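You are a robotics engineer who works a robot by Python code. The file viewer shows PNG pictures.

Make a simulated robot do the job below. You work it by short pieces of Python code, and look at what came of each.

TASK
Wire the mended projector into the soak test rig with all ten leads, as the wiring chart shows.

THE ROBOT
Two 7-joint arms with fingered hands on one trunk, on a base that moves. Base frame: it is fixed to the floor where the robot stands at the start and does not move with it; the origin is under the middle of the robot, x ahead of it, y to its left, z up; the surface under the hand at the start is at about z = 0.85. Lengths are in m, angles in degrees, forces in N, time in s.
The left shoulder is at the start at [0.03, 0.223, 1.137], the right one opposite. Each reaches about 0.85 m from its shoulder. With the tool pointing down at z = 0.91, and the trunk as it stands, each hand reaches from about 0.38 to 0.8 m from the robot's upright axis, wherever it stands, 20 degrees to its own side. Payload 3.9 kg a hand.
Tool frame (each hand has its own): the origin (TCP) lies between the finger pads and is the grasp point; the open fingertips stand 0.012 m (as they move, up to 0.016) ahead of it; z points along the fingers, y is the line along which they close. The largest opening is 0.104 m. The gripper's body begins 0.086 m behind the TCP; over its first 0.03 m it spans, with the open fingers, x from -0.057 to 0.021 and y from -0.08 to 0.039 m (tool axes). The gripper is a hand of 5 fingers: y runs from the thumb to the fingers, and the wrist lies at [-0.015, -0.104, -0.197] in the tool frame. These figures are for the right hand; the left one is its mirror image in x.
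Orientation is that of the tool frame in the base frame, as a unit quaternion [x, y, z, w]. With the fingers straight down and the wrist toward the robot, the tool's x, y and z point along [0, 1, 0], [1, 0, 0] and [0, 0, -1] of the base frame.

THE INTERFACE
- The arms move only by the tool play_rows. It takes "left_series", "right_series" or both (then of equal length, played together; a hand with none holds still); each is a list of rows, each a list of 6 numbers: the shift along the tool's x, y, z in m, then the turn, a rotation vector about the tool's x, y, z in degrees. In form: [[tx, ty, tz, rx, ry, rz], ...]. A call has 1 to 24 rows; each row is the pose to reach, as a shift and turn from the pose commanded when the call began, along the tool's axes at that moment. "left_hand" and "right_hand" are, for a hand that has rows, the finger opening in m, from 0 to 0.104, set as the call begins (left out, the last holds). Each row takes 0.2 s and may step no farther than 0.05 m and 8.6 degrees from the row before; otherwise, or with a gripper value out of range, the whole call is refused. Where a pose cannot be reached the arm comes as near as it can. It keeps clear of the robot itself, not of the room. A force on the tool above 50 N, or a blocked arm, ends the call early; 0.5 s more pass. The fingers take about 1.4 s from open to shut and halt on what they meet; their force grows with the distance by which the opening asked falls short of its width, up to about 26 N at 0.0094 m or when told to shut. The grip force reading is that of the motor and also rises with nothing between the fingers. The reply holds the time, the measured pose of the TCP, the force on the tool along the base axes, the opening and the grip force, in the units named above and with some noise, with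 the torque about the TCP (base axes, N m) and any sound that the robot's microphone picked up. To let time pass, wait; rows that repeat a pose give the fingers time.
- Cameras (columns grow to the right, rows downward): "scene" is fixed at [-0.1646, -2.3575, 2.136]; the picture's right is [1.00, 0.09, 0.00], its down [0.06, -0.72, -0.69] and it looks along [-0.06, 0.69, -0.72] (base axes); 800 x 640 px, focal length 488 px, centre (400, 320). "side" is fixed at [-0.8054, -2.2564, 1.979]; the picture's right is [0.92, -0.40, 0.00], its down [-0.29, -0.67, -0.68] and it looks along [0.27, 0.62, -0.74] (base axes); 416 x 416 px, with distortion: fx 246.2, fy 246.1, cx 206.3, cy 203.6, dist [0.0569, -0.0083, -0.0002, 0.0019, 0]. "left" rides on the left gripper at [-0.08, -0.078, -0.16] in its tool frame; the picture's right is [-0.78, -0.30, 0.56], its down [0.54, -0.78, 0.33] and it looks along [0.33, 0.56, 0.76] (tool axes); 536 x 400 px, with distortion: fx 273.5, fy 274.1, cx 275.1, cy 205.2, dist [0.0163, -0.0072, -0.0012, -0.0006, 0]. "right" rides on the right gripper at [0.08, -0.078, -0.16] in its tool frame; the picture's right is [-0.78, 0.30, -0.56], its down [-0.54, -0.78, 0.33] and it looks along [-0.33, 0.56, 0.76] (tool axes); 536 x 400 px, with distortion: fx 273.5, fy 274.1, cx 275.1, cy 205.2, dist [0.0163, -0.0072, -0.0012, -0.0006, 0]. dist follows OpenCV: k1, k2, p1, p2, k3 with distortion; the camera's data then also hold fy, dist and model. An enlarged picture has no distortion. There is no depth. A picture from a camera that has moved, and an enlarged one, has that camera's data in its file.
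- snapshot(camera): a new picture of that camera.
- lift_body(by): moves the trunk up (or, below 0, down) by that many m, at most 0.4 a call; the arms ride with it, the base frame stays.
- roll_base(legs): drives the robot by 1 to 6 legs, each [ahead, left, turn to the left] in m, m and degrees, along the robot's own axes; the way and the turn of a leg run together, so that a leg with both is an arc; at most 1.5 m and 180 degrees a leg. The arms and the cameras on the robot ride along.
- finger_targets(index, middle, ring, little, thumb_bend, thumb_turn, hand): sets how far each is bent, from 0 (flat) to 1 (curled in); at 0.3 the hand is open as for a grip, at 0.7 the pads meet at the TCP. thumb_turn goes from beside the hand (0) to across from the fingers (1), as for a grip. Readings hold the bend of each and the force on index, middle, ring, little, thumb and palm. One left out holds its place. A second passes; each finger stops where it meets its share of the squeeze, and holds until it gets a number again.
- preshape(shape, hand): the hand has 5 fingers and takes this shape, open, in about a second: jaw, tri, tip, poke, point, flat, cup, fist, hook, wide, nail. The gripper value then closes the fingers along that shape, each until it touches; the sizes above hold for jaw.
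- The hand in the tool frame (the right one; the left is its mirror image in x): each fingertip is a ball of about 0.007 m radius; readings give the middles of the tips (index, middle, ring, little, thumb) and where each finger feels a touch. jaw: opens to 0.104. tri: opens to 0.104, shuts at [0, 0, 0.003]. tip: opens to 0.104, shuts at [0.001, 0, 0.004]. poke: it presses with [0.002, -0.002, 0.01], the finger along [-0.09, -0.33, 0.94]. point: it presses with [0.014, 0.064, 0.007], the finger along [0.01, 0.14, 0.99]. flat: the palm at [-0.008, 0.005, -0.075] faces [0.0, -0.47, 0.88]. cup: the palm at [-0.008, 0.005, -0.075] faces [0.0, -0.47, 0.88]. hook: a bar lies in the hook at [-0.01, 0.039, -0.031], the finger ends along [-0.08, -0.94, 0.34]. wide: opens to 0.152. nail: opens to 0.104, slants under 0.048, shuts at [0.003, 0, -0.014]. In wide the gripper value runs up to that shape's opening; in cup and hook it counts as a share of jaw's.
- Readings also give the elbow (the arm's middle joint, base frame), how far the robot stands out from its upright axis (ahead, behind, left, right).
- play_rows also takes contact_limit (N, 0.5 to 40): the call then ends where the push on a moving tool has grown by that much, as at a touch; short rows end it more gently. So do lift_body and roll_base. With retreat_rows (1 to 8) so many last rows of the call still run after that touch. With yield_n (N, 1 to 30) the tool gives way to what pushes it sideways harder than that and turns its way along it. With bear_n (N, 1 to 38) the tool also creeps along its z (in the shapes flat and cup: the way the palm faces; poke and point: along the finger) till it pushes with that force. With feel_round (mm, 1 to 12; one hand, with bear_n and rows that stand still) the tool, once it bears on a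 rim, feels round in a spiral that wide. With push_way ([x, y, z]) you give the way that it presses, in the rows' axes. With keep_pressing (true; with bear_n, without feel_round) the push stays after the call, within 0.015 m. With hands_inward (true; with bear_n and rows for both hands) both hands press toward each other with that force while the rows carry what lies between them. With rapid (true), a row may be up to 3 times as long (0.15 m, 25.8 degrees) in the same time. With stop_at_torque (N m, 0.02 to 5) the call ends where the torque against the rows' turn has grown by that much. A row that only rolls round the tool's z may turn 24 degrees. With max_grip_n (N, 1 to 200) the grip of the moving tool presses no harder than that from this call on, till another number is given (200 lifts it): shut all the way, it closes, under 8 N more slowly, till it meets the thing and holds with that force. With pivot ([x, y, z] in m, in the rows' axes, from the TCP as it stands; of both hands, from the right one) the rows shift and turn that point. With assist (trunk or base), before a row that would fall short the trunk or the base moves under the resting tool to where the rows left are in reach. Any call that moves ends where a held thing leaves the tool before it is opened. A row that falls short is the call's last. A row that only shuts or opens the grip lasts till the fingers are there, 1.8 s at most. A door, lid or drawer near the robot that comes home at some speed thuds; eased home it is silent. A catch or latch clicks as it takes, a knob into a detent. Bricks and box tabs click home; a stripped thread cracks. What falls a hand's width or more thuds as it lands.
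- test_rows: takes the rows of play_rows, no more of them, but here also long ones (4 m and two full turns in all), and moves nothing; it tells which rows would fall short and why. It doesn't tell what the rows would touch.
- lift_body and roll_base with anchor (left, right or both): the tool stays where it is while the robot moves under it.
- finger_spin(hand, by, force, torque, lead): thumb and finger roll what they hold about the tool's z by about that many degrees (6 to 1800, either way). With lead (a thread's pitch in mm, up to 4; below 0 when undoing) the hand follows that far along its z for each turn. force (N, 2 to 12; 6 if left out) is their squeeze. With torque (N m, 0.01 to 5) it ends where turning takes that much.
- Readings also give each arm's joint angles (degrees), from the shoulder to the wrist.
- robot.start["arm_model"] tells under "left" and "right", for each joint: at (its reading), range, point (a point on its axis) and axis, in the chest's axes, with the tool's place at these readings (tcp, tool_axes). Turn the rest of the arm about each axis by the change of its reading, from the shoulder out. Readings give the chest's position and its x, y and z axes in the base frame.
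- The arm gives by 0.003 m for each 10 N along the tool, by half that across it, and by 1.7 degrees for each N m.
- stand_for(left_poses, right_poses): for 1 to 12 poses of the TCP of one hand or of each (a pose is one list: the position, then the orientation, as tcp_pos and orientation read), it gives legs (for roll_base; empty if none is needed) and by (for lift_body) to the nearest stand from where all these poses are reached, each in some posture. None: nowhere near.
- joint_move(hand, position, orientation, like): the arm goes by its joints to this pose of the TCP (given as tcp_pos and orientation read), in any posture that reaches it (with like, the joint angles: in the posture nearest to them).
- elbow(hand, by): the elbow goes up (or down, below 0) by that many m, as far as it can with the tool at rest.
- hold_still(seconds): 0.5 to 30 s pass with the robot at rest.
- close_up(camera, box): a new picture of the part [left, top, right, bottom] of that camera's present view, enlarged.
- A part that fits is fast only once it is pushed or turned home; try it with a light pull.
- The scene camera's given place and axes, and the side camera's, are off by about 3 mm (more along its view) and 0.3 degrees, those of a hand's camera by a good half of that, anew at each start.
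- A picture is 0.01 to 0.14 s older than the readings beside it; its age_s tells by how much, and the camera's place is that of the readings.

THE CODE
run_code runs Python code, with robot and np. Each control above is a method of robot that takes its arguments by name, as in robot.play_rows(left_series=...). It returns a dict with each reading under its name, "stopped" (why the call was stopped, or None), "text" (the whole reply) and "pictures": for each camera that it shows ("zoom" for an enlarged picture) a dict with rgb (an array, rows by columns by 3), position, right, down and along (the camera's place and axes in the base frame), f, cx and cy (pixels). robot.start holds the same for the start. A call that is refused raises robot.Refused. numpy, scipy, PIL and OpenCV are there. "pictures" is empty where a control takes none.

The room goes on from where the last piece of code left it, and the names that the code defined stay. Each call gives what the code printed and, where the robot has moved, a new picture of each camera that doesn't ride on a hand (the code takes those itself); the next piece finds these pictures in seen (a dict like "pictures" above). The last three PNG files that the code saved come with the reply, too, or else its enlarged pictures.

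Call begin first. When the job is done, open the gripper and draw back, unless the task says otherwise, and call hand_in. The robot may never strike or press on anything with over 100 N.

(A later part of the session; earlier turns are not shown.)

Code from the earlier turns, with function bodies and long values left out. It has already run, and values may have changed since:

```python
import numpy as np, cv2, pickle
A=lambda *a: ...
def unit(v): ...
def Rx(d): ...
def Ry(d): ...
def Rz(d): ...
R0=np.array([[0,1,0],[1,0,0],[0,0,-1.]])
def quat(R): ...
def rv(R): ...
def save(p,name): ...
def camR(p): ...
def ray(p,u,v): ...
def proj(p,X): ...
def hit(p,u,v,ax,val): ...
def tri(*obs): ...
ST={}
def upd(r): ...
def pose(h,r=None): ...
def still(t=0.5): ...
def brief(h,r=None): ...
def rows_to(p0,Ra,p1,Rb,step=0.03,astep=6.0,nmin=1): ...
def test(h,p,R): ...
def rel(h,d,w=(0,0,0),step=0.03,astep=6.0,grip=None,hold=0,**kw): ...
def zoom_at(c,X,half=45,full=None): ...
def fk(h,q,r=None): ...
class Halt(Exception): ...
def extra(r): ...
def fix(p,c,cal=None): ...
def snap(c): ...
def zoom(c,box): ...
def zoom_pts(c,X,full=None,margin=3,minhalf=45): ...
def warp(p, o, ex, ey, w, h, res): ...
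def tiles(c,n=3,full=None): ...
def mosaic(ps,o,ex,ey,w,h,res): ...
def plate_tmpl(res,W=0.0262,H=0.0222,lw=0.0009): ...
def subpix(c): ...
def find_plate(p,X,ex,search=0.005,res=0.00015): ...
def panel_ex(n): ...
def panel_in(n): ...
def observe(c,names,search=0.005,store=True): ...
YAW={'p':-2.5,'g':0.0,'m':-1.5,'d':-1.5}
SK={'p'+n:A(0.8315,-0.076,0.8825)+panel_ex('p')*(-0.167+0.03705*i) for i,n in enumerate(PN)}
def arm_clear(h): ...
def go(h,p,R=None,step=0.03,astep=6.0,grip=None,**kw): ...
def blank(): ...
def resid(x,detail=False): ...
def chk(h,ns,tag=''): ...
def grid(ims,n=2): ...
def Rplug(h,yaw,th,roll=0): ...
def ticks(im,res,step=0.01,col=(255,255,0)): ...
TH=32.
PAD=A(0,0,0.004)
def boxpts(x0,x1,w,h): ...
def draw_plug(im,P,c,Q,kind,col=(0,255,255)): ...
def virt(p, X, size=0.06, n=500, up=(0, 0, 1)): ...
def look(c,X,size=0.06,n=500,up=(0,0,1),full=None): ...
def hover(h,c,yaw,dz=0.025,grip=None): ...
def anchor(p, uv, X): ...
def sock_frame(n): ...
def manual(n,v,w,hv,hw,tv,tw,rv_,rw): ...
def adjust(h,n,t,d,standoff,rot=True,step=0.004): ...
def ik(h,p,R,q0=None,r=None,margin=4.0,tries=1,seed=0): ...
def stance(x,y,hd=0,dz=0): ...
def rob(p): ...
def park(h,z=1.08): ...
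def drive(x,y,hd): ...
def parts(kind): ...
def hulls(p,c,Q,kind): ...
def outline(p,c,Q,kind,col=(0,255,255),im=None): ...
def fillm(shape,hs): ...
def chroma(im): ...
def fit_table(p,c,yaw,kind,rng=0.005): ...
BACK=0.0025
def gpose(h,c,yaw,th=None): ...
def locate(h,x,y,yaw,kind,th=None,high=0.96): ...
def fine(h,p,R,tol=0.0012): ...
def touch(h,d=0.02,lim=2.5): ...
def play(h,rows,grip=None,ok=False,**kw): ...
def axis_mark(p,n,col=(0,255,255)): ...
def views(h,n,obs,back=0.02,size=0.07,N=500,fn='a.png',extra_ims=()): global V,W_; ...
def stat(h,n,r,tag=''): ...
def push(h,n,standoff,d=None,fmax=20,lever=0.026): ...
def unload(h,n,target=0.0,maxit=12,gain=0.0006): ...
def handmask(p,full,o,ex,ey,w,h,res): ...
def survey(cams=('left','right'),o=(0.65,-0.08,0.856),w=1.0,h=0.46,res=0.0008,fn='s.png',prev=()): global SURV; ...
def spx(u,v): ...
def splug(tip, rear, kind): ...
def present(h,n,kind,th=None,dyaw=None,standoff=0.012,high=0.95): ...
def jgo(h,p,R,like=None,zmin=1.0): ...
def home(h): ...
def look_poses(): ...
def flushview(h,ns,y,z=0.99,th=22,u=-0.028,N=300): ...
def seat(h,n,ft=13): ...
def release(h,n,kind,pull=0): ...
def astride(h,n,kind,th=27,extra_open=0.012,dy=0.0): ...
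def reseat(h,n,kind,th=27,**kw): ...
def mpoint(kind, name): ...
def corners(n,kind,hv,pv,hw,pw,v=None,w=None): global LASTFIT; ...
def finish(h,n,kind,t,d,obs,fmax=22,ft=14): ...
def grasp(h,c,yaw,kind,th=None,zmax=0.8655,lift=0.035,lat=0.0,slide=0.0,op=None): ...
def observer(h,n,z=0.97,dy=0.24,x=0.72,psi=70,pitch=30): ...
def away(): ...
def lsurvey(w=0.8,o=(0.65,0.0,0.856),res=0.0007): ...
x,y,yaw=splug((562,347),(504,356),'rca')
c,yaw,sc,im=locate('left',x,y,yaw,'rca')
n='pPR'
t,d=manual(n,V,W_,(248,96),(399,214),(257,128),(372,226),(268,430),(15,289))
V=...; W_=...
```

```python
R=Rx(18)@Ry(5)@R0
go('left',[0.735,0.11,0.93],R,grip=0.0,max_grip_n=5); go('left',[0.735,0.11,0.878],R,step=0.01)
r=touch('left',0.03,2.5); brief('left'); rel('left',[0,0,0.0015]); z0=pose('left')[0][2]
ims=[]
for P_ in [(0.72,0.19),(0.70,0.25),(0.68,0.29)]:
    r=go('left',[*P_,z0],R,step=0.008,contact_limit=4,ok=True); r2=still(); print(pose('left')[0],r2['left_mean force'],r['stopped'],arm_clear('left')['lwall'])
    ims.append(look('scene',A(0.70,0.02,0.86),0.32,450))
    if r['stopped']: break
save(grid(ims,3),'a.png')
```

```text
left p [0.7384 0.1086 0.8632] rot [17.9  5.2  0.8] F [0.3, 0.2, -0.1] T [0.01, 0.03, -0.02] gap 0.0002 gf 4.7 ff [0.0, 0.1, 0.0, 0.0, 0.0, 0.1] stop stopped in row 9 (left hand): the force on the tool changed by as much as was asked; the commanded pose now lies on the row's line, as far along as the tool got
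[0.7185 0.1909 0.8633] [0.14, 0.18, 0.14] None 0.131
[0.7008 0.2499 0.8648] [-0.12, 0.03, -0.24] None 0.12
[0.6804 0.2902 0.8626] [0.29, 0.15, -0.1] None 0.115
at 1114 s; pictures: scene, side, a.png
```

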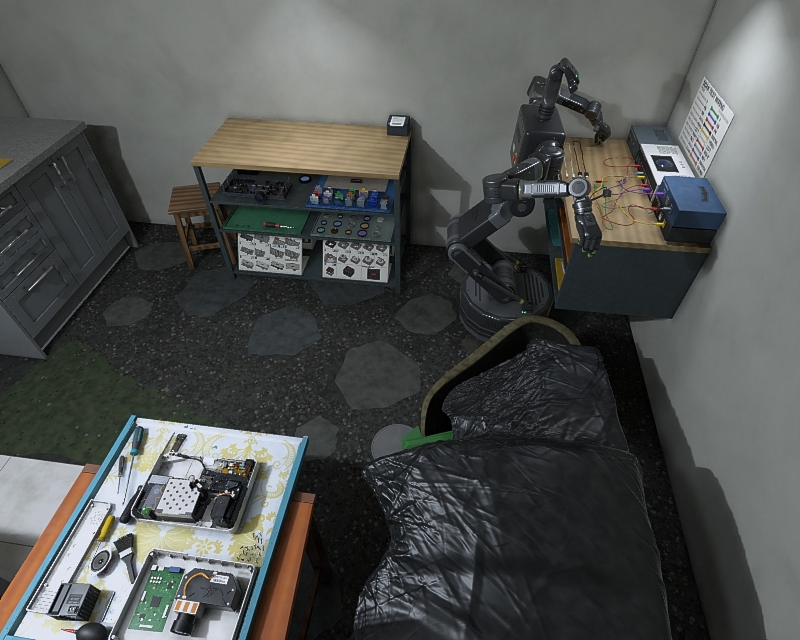

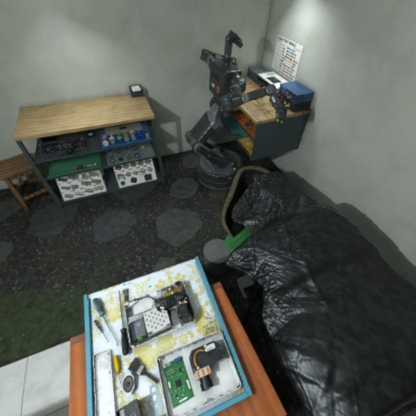

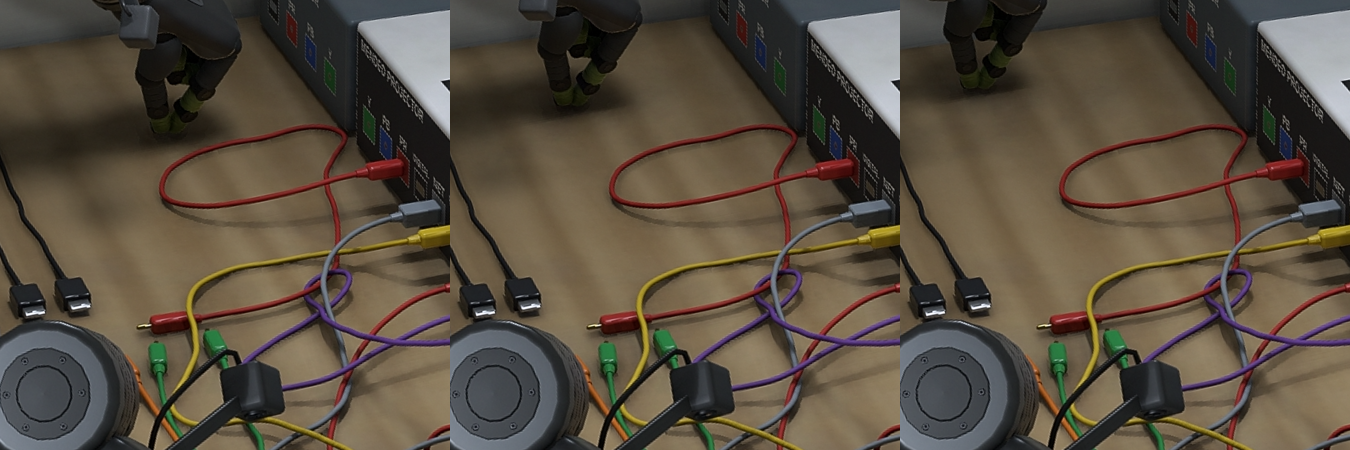

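```python
def curve3(v,pv,w,pw):
    pw=np.array(pw,float); ts=np.linspace(0,len(pw)-1,60); W2=np.stack([np.interp(ts,range(len(pw)),pw[:,k]) for k in(0,1)],1); out=[]
    for u in pv:
        best=min((tri((v,*u),(w,*q)) for q in W2),key=lambda r:r[1][0]); out.append(best[0]); print(u,best)
    return out
pts=curve3(V,[(343,200),(342,235),(337,275),(326,315),(305,355)],W_,[(415,261),(370,272),(320,284),(270,296),(220,302),(185,297)])
rel('left',[0,0,0.06],step=0.02)
```

```text
(343, 200) (array([0.7962, 0.0183, 0.8835]), [0.33, 0.33])
(342, 235) (array([0.7742, 0.0189, 0.8815]), [0.48, 0.48])
(337, 275) (array([0.7505, 0.0214, 0.8781]), [0.14, 0.14])
(326, 315) (array([0.7278, 0.027 , 0.8733]), [0.37, 0.37])
(305, 355) (array([0.705 , 0.0382, 0.8673]), [0.37, 0.37])
at 1115 s; pictures: scene, side
```

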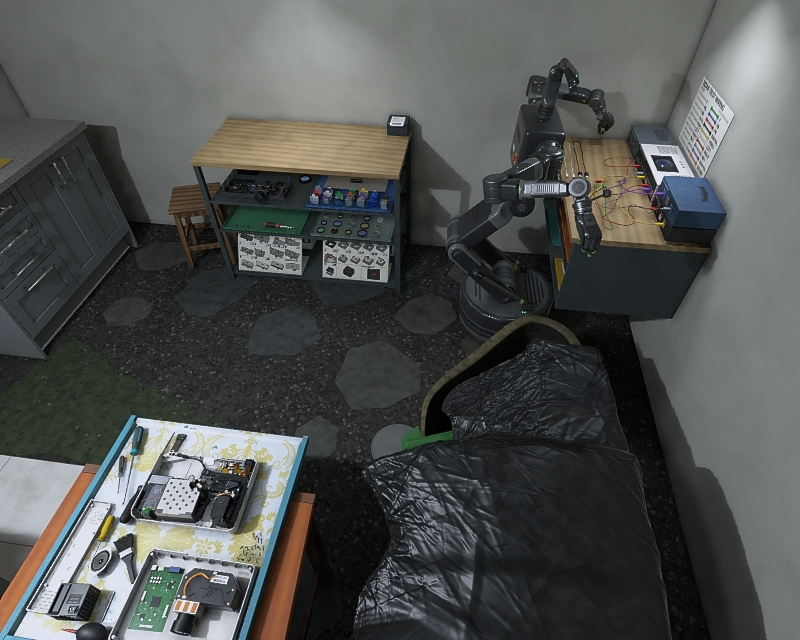

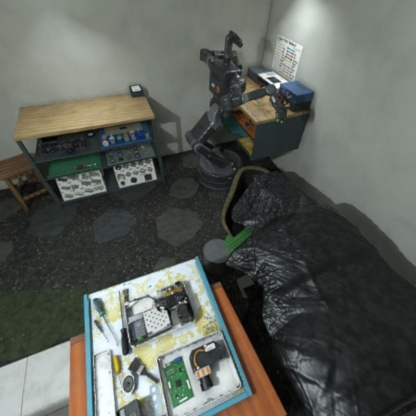

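```python
R=Rplug('left',-14,12); g=A(0.736,0.025,0.8655)
go('left',[0.70,0.12,0.95],Rplug('left',-55,12),grip=0.03); go('left',g+A(0,0,0.05),R)
r=go('left',g,R,step=0.004,contact_limit=2.5,ok=True); brief('left')
play('left',[[0]*6]*4,0.0,max_grip_n=5); brief('left')
ims=[look('scene',A(0.74,0.03,0.87),0.12,450)]
for P_,yw in [((0.72,0.07,0.885),-25),((0.70,0.15,0.885),-45)]:
    r=go('left',P_,Rplug('left',yw,10),step=0.008,contact_limit=3,ok=True); r2=still(); print(pose('left')[0],r2['left_mean force'],r['stopped'])
    ims.append(look('scene',A(0.70,0.03,0.86),0.32,450))
    if r['stopped']: break
save(grid(ims,3),'a.png')
```

```text
left p [0.7352 0.0258 0.8654] rot [-10.2  -7.8  76. ] F [-0.3, 0.8, -0.3] T [0.01, 0.03, 0.03] gap 0.0302 gf 0.0 ff [0.1, 0.0, 0.1, 0.0, 0.0, 0.0] stop None
left p [0.7352 0.0258 0.8656] rot [-10.3  -7.7  76. ] F [-0.2, -0.1, 0.4] T [-0.03, 0.04, 0.0] gap 0.0001 gf 5.4 ff [0.0, 0.0, 0.0, 0.0, 0.0, 0.0] stop None
[0.7359 0.0302 0.8677] [2.67, -0.63, 0.3] stopped in row 2 (left hand): the force on the tool changed by as much as was asked; the commanded pose now lies on the row's line, as far along as the tool got
at 1129 s; pictures: scene, side, a.png
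```

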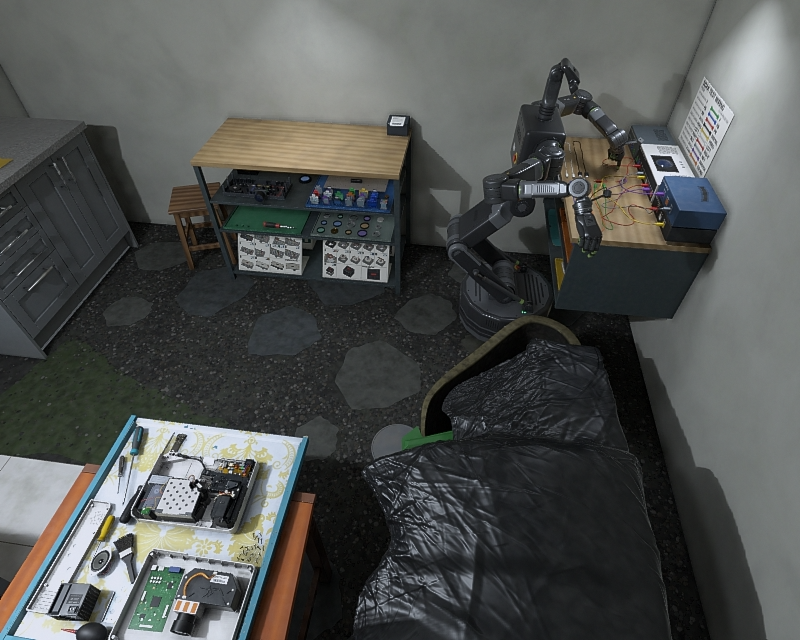

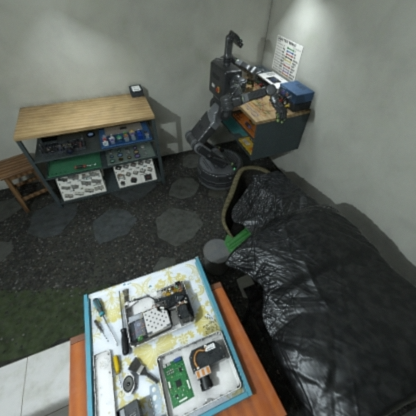

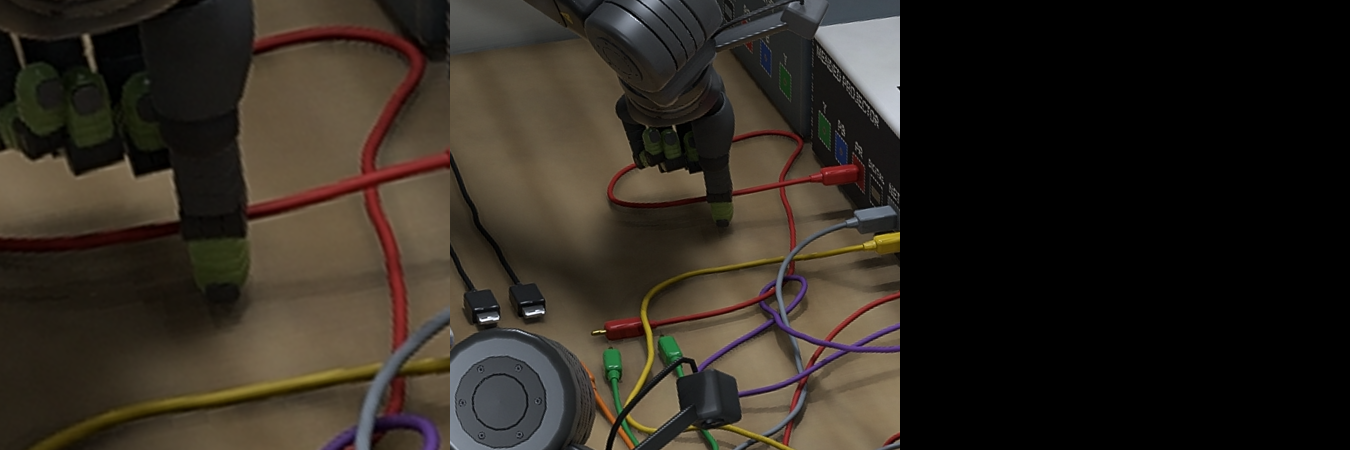

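```python
rel('left',[0.003,-0.003,0],step=0.003); play('left',[[0]*6]*4,0.034); r=still(); print(r['left_mean force'])
go('left',[0.735,0.028,0.870],Rplug('left',-14,12,18),step=0.004,astep=3); brief('left')
ims=[look('scene',A(0.74,0.03,0.87),0.12,450)]
for P_,yw in [((0.725,0.10,0.874),-14),((0.71,0.19,0.876),-14)]:
    r=go('left',P_,Rplug('left',yw,12,22),step=0.008,contact_limit=2.5,ok=True); r2=still(); print(pose('left')[0],r2['left_mean force'],r['stopped'],arm_clear('left'),ST['left_joint angles'])
    ims.append(look('scene',A(0.70,0.06,0.86),0.32,450))
    if r['stopped']: break
save(grid(ims,3),'a.png')
```

```text
[0.1, 0.1, -0.07]
left p [0.7355 0.0291 0.8701] rot [  1.9 -22.9  72.9] F [0.3, -0.6, -1.0] T [0.0, 0.01, 0.01] gap 0.0352 gf 0.0 ff [0.0, 0.1, 0.0, 0.0, 0.0, 0.0] stop None
[0.7243 0.1005 0.8743] [0.58, -0.04, 0.28] None {'stack': 0.301, 'proj': 0.174, 'table': 0.135, 'lwall': 0.225, 'fwall': 0.371} [97.9, 44.6, -123.3, 112.5, -139.1, 106.8, -28.0]
[0.7094 0.1896 0.8761] [-0.13, -0.35, 0.53] None {'stack': 0.386, 'proj': 0.189, 'table': 0.137, 'lwall': 0.168, 'fwall': 0.387} [102.1, 59.5, -128.5, 114.6, -148.0, 97.8, -36.0]
at 1144 s; pictures: scene, side, a.png
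```

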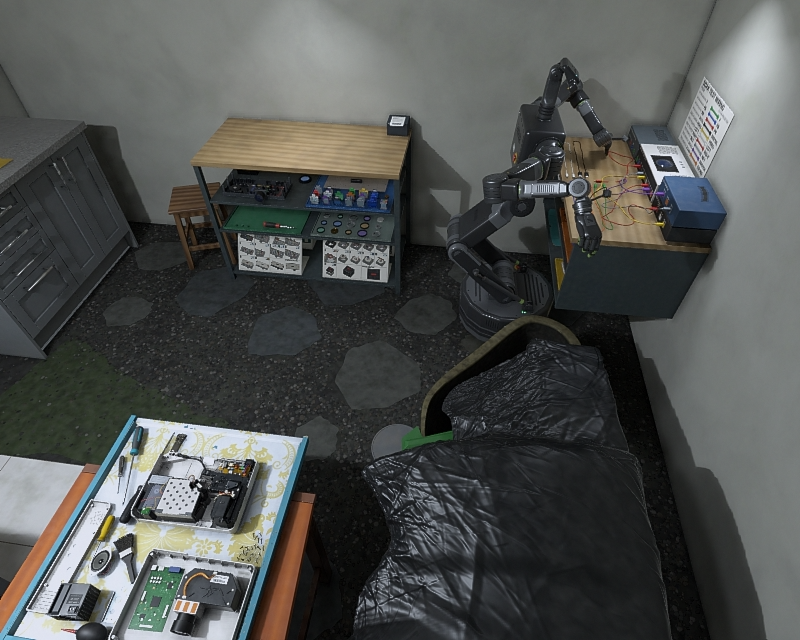

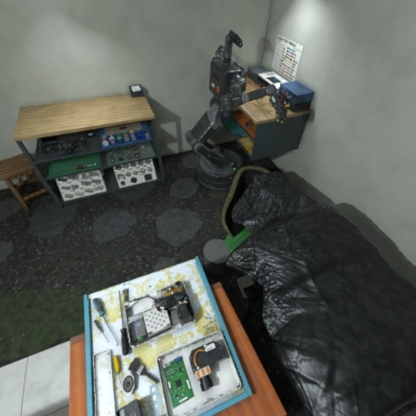

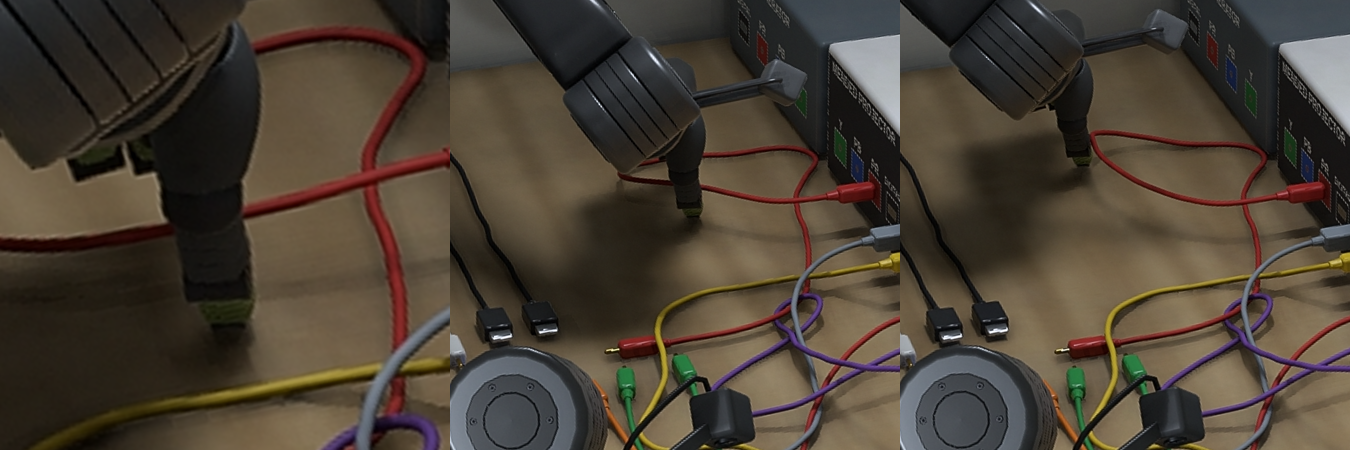

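```python
rel('left',[-0.015,0,0.0],step=0.008); rel('left',[0,0,0.05],step=0.015)
go('left',[0.68,0.24,1.02],Rplug('left',-70,15)); still()
X=A(0.75,0.07,0.86); V=look('left',X,0.3,600,up=(1,0,0)); W_=look('scene',X,0.3,600); save(grid([V,W_]),'b.png')
```

```text
at 1152 s; pictures: scene, side, b.png
```

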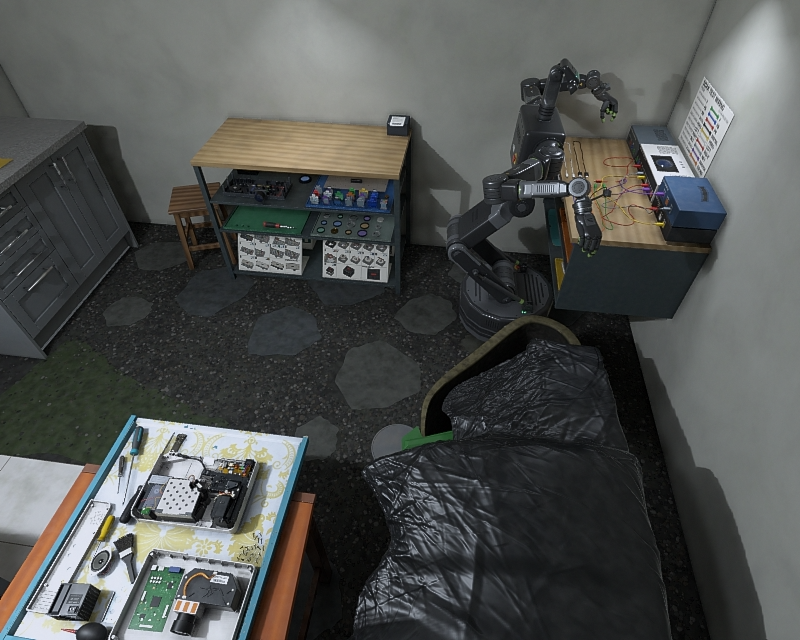

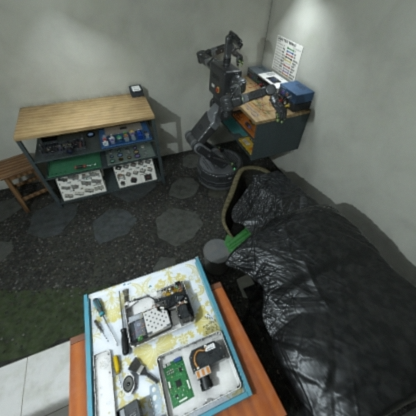

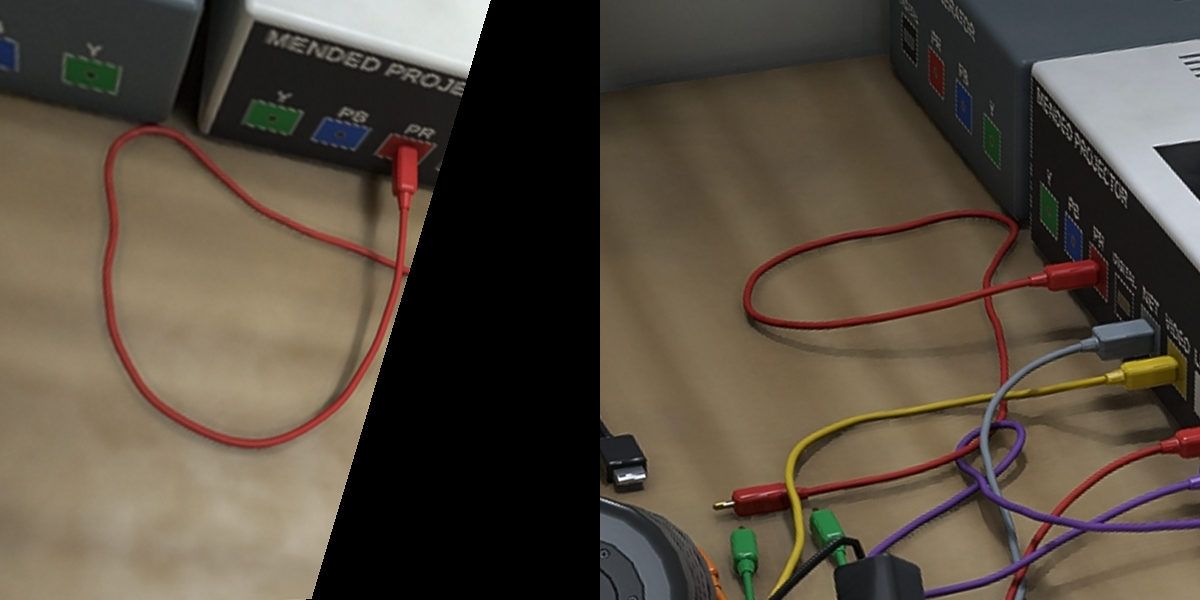

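```python
R=Rx(10)@Ry(3)@R0
go('left',[0.68,0.13,0.96],R)
r=upd(robot.preshape(shape='point',hand='left')); tipc=A(r['left_fingertips'][0])
go('left',A(0.745,0.11,0.875)-R@tipc,R,step=0.015)
touch('left',0.03,3.0); r=still(); print(pose('left')[0]+R@tipc,r['left_mean force'],r['left_finger forces'])
def tow(h,R,tipc,xy,lim=3.0):
    for it in range(30):
        p,_=pose(h); tp=p+R@tipc; d=A(*xy,tp[2])-tp; L=np.linalg.norm(d)
        if L<0.005: break
        fz=ST.get(h+'_mean force',[0,0,1])[2]; dz=-0.0006 if fz<0.7 else (0.0005 if fz>2.0 else 0)
        r=rel(h,d/L*min(L,0.02)+A(0,0,dz),step=0.004,hold=3,ok=True); f=A(r[h+'_mean force'])
        if np.linalg.norm(f[:2])>lim+0.6*max(f[2],0) or ST['left_elbow'][1]>0.322: print('stopped at',f); return False
    print('tip',pose(h)[0]+R@tipc,'F',ST[h+'_mean force'],'wall',arm_clear(h)['lwall']); return True
ims=[]
for xy in [(0.735,0.20),(0.72,0.26),(0.70,0.30)]:
    ok=tow('left',R,tipc,xy); ims.append(look('scene',A(0.70,0.08,0.86),0.36,450))
    if not ok: break
save(grid(ims,3),'a.png')
```

```text
[0.746  0.1109 0.8586] [0.18, 0.24, 0.49] [1.3, 0.0, 0.1, 0.0, 0.0, 0.0]
tip [0.7357 0.1982 0.8578] F [0.25, -1.07, 1.84] wall 0.115
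stopped at [ 2.23 -6.29  0.9 ]
at 1177 s; pictures: scene, side, a.png
```

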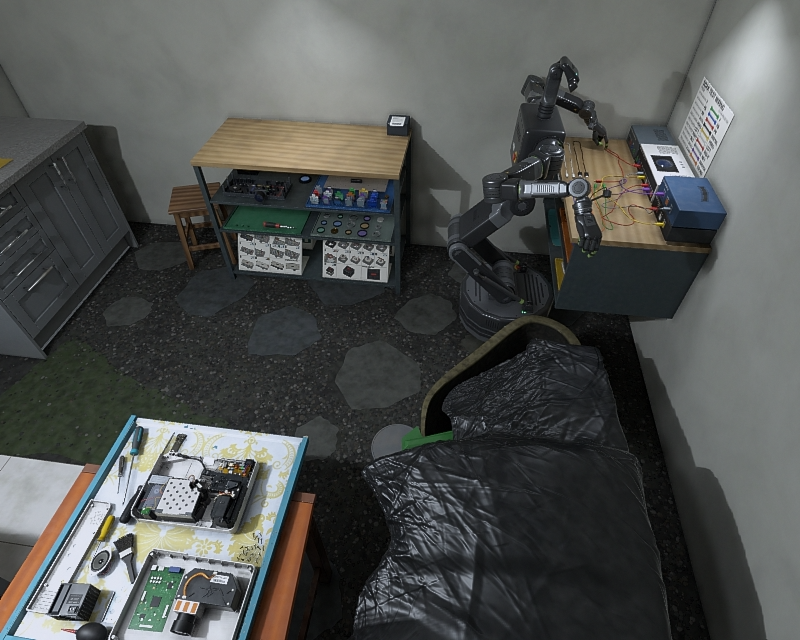

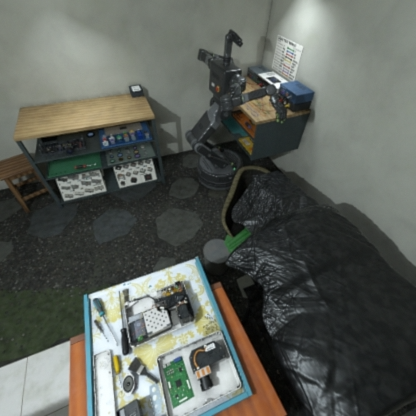

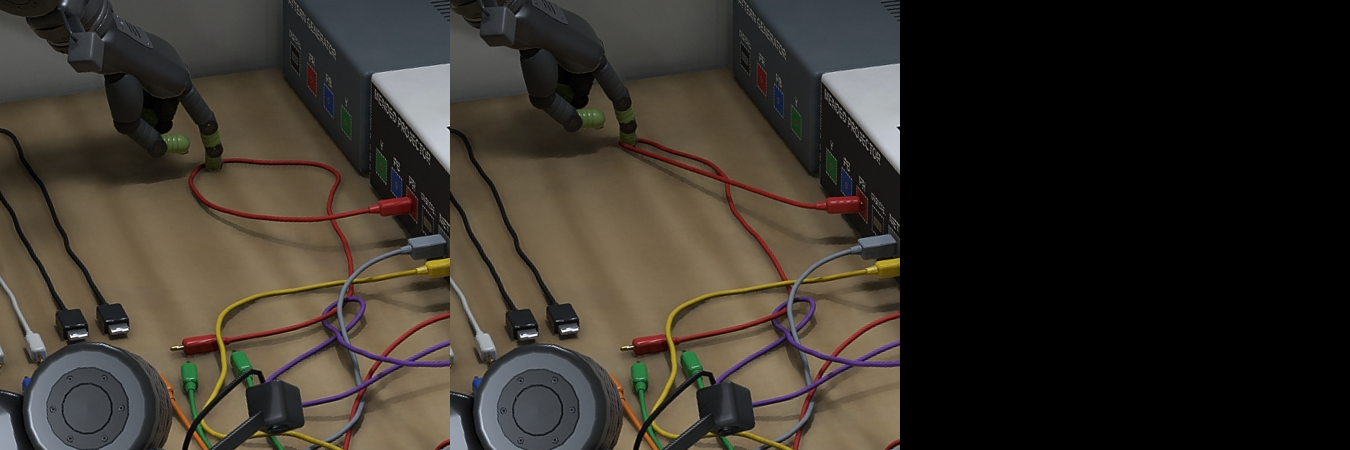

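```python
rel('left',[0.008,-0.03,0.0005],step=0.008); rel('left',[0.008,-0.04,0.0005],step=0.008); print(still()['left_mean force'])
rel('left',[0,-0.01,0.06],step=0.012)
go('left',[0.68,0.10,0.98],Rplug('left',-50,20)); upd(robot.preshape(shape='tip',hand='left')); play('left',[[0]*6],0.024,max_grip_n=200)
n='pPR'; a=panel_in(n); S=SK[n]; F=sock_frame(n)
R=Rplug('left',YAW['p']+1,27); g=S-a*0.0175+A(0,0,0.002)-R@PAD
go('left',g+F@A(-0.02,-0.01,0.06),R); go('left',g+F@A(-0.002,-0.012,0.04),R,step=0.01); still()
save(grid([look('left',S-a*0.012,0.05,450,up=a),axis_mark(look('scene',S-a*0.02,0.07,450),n),look('scene',A(0.70,0.02,0.86),0.32,450)],3),'a.png')
```

```text
[-0.08, 0.23, -0.41]
at 1196 s; pictures: scene, side, a.png
```

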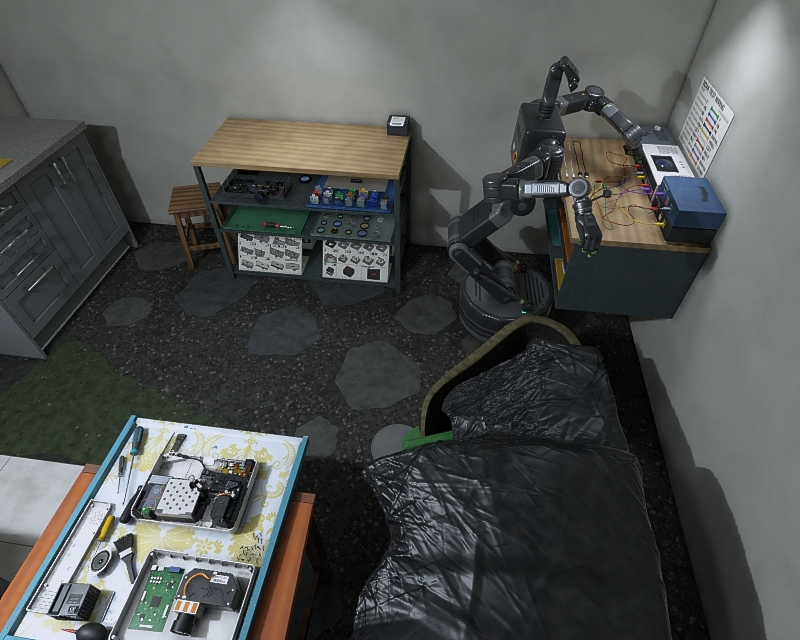

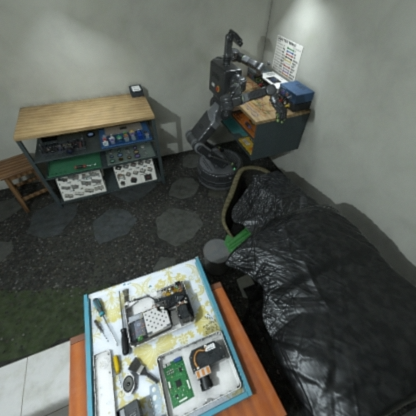

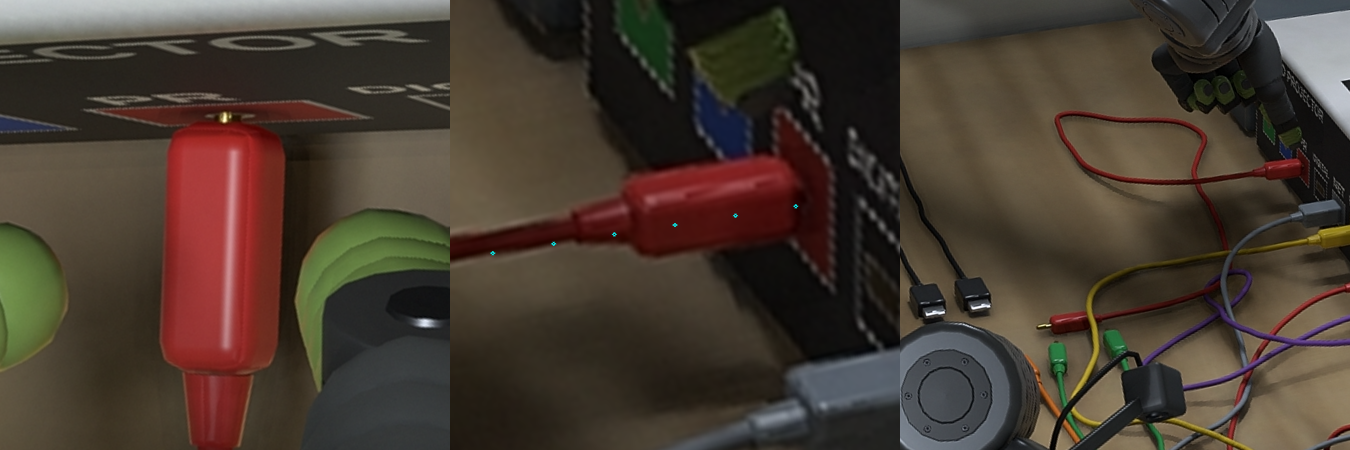

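```python
ims=reseat('left','pPR','rca',27,extra_open=0.014,dy=0.001); save(grid(ims),'a.png')
go('left',[0.72,0.05,1.04],Rplug('left',-45,22)); home('left')
for st in [(0.25,-0.25,0),(0.25,-0.24,15),(0.25,-0.24,28)]:
    rr=stance(*st)
    for pp,yw in [((0.616,-0.098,0.863),180),((0.60,-0.03,0.89),140),((0.63,0.06,0.88),90),((0.66,0.10,0.863),60)]:
        e,q=ik('right',A(pp),Rplug('right',yw,32),[90,40,-80,110,-100,60,-140 if yw>120 else -50],rr,margin=6); print(st,yw,round(e),np.round(q),np.round(fk('right',q,rr)[0][3],2))
```

```text
astride [-18.4   1.5   5.4] F [-0.1  0.2 -0.3] grip 0.0 0.024
   seated [-16.2   1.9   6. ] F [-13.8   1.1   2.4] grip 24.7 0.0072
   at -2.0 N: [-17.3   0.    6.1] [-1.7 -1.   0.1]
(0.25, -0.25, 0) 180 69 [  79.   10.  -92.   91.  -90.   50. -166.] [ 0.59 -0.51  1.08]
(0.25, -0.25, 0) 140 0 [  73.    6.  -87.   92. -110.   44. -133.] [ 0.58 -0.49  1.05]
(0.25, -0.25, 0) 90 0 [  76.  -17.  -97.   82. -151.   70.  -57.] [ 0.57 -0.36  1.07]
(0.25, -0.25, 0) 60 68 [  69.  -17.  -94.   78. -158.   73.  -41.] [ 0.55 -0.36  1.04]
(0.25, -0.24, 15) 180 51 [  75.   28.  -87.  101.  -90.   51. -166.] [ 0.64 -0.51  1.07]
(0.25, -0.24, 15) 140 0 [  72.   25.  -86.  106. -121.   44. -118.] [ 0.64 -0.49  1.05]
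(0.25, -0.24, 15) 90 0 [  83.   -2. -102.   95. -149.   75.  -43.] [ 0.63 -0.33  1.1 ]
(0.25, -0.24, 15) 60 11 [  71.  -17.  -92.   71. -158.   92.  -36.] [ 0.57 -0.26  1.04]
(0.25, -0.24, 28) 180 37 [  69.   44.  -81.  108.  -90.   50. -166.] [ 0.68 -0.51  1.06]
(0.25, -0.24, 28) 140 0 [  65.   39.  -79.  117. -130.   49. -110.] [ 0.67 -0.48  1.04]
(0.25, -0.24, 28) 90 0 [  85.   11. -104.  105. -150.   81.  -35.] [ 0.68 -0.31  1.11]
(0.25, -0.24, 28) 60 0 [  86.   -8. -107.   78. -137.   93.  -17.] [ 0.62 -0.22  1.11]
at 1221 s; pictures: scene, side, a.png
```

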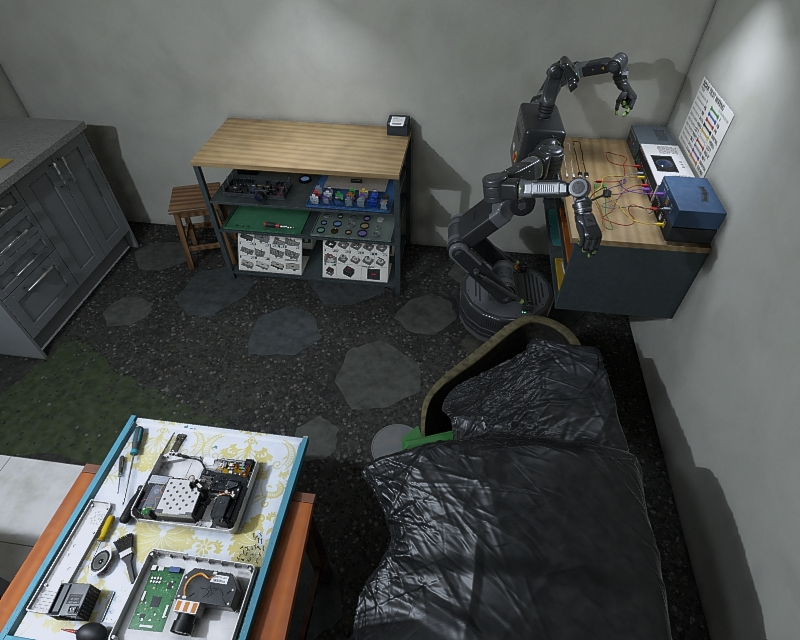

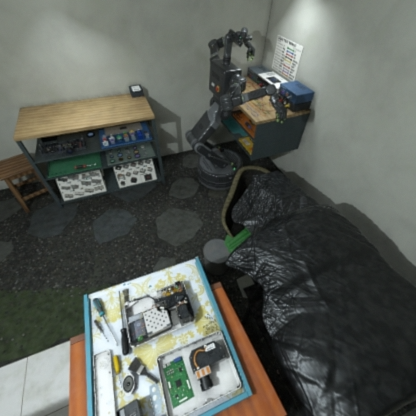

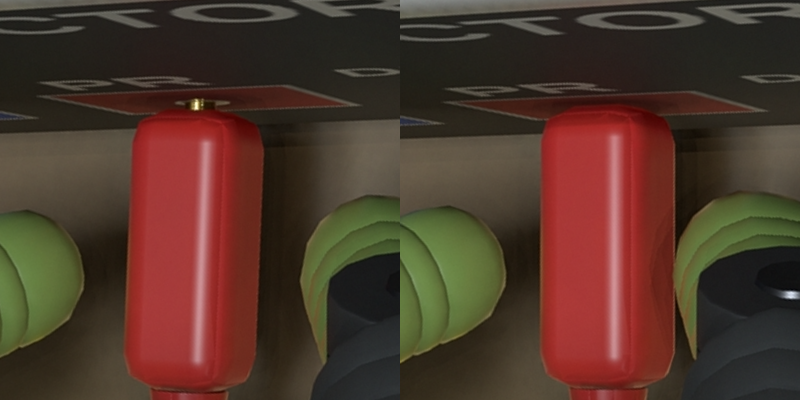

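```python
lib25=r'''
REV=[False]
def gpose(h,c,yaw,th=None):
    if REV[0]:
        R=Rplug(h,yaw+180,TH if th is None else th); return A(c)+Rz(yaw)@A(0.002,0,0)-R@PAD,R
    R=Rplug(h,yaw,TH if th is None else th); return A(c)-Rz(yaw)@A(BACK,0,0)-R@PAD,R
'''
open('lib25.py','w').write(lib25); exec(lib25)
REV[0]=True
go('left',[0.66,-0.04,1.0],Rplug('left',-35,10))
c,yaw,sc,im=locate('left',0.616,-0.098,179,'rca',th=10); print(ST['left_joint angles'])
save(grid([im,look('left',c,0.13,400,up=(1,0,0))]),'a.png')
```

```text
located [ 0.618 -0.099  0.856] yaw 177.6 score 0.52
[111.1, 15.3, -121.6, 117.4, -90.1, 96.5, 9.3]
at 1227 s; pictures: scene, side, a.png
```

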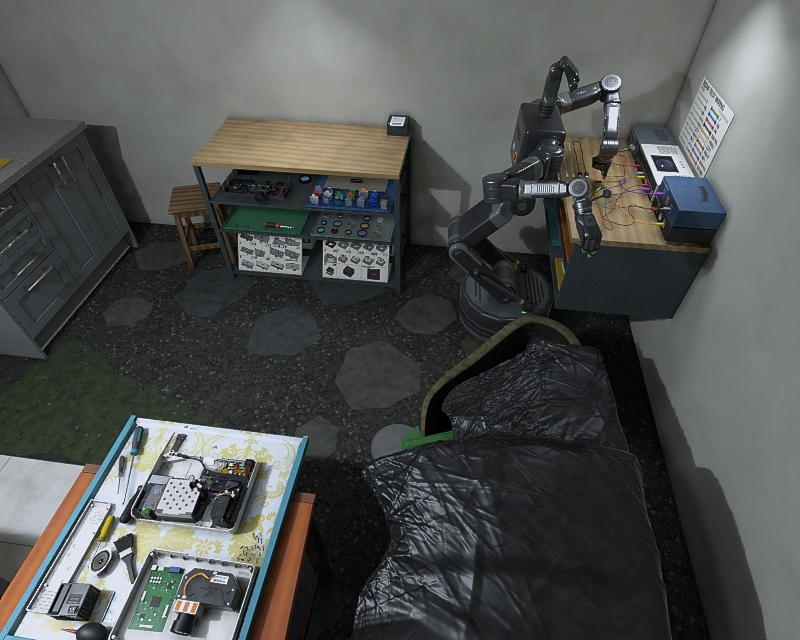

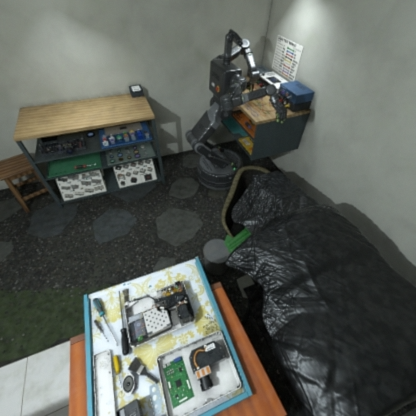

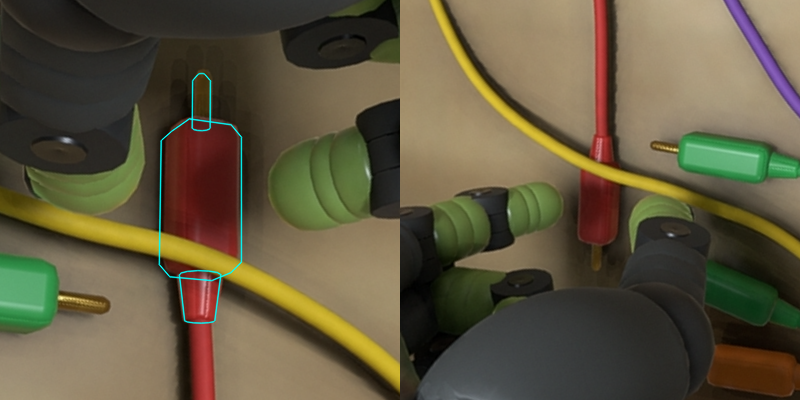

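```python
import os
import re
srcs={}
files=['lib.py']+[f'lib{i}.py' for i in range(2,26)]
for f in files:
    if not os.path.exists(f): continue
    txt=open(f).read()
    parts=re.split(r'(?m)^(?=def )',txt)
    for p_ in parts:
        m=re.match(r'def (\w+)',p_)
        if m: srcs[m.group(1)]=(f,p_)
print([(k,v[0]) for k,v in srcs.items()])
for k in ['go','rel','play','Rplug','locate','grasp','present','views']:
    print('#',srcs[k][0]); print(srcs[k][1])
```

```text
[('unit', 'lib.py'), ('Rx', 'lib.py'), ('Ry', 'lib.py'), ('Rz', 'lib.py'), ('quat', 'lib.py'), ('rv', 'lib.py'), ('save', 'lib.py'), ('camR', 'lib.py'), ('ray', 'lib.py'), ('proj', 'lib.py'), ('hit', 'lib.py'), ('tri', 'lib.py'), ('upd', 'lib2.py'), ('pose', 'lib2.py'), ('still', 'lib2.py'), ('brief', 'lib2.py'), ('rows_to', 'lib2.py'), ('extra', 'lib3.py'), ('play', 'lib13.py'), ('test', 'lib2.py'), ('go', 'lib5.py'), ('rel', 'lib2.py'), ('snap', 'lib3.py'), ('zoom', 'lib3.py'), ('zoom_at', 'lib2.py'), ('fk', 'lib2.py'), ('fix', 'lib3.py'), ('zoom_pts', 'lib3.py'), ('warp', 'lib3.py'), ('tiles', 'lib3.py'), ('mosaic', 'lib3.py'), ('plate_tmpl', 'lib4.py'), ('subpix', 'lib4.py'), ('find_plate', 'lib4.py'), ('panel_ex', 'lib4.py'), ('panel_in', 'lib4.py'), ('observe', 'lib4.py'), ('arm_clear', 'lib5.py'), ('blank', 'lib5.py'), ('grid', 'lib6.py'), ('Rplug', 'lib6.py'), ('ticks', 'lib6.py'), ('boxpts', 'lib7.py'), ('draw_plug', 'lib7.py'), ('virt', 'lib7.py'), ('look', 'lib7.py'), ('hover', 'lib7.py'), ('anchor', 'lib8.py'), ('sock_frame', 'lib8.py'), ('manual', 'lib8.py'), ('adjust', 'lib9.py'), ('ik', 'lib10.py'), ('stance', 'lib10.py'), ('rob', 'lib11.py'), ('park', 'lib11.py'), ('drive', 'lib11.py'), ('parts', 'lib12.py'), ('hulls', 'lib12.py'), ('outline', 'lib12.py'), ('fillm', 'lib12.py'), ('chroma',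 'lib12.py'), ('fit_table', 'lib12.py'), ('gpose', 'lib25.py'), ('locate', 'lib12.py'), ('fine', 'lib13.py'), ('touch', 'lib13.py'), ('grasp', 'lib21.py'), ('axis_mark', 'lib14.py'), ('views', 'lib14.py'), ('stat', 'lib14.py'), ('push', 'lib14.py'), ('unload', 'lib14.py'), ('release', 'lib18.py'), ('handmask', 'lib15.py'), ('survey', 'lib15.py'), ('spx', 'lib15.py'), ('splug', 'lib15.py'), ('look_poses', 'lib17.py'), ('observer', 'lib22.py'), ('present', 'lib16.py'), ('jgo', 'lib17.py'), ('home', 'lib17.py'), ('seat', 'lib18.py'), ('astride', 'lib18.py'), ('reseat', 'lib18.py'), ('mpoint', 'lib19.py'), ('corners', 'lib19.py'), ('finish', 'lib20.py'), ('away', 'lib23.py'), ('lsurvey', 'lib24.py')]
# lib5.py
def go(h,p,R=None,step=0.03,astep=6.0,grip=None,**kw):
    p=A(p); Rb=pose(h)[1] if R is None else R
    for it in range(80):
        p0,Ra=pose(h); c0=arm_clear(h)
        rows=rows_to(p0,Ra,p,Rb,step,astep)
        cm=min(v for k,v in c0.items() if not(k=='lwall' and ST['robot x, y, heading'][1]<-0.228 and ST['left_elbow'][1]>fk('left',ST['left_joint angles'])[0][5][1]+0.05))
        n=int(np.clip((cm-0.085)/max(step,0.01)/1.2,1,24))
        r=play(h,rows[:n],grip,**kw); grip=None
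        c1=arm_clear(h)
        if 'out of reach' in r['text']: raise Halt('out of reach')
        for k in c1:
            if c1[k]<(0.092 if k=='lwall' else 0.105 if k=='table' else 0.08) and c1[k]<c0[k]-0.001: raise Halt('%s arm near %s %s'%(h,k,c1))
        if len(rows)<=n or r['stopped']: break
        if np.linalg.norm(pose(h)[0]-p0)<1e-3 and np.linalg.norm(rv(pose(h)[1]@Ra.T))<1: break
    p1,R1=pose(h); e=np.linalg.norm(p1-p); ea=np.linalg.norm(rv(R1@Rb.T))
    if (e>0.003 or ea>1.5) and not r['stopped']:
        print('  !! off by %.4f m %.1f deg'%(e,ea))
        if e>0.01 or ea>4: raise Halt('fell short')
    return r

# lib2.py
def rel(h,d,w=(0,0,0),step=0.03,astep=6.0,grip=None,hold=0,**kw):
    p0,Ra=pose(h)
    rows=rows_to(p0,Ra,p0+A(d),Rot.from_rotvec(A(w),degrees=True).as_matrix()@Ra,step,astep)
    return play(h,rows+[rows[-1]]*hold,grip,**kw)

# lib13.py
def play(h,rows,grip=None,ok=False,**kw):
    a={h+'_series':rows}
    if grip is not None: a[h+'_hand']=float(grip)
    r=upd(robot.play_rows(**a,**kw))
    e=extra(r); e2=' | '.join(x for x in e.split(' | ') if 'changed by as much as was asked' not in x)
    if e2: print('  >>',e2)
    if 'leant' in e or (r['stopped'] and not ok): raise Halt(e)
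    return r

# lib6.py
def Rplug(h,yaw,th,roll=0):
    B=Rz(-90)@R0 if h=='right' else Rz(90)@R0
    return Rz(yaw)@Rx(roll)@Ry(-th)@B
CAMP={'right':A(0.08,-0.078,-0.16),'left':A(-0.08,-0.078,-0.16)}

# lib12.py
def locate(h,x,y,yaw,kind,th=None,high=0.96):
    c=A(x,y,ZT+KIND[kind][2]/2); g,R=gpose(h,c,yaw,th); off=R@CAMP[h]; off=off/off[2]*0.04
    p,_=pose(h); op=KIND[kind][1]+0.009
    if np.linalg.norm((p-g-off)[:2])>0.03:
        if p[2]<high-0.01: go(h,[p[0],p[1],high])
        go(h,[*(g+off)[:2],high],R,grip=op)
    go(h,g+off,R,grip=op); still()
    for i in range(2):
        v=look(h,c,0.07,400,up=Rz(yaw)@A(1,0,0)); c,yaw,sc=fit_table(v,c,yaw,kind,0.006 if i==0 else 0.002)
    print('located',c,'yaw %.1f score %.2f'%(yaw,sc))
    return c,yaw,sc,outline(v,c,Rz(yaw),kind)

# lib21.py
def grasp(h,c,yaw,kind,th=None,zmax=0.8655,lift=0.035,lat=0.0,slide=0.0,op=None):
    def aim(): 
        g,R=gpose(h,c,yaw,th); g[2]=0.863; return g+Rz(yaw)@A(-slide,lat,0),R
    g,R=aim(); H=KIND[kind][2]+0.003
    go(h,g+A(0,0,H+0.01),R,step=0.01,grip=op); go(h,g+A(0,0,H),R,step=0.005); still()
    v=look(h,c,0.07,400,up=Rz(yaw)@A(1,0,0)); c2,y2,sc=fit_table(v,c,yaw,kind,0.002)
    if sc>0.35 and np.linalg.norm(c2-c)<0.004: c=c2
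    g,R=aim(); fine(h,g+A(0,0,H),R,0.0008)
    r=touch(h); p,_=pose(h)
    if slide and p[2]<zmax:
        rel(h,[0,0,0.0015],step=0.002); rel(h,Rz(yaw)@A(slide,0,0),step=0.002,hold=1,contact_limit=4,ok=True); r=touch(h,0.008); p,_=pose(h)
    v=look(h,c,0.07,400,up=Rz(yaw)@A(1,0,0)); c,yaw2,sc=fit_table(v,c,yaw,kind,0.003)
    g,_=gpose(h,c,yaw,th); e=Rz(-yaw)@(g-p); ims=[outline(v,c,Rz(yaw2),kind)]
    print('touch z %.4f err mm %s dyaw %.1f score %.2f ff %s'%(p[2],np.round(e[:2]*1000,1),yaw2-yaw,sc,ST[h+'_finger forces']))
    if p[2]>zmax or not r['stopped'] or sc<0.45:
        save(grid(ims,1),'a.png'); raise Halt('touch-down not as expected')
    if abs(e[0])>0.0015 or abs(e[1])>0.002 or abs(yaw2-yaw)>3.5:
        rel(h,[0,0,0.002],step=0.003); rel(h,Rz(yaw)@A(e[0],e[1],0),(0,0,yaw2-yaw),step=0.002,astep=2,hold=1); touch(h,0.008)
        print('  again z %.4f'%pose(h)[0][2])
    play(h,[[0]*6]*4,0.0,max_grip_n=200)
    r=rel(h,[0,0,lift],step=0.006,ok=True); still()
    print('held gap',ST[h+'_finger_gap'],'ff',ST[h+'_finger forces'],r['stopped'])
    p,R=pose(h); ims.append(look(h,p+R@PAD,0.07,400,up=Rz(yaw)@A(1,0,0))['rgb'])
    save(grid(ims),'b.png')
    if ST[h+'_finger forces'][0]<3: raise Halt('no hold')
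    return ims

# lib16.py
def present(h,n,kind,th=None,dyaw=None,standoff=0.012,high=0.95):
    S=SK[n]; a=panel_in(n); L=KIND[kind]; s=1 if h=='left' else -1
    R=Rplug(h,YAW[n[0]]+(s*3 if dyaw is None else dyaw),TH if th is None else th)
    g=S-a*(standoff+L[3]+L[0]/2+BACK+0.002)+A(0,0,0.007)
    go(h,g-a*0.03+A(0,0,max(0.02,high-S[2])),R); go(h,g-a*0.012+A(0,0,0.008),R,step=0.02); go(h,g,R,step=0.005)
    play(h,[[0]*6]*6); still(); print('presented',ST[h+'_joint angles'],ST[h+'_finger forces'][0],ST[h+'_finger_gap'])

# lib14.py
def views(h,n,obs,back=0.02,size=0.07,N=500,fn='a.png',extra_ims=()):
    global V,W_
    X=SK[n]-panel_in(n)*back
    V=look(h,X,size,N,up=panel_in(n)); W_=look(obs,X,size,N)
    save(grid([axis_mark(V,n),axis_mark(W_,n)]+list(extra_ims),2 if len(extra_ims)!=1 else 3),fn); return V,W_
at 1227 s; pictures: none, as the robot has not moved
```

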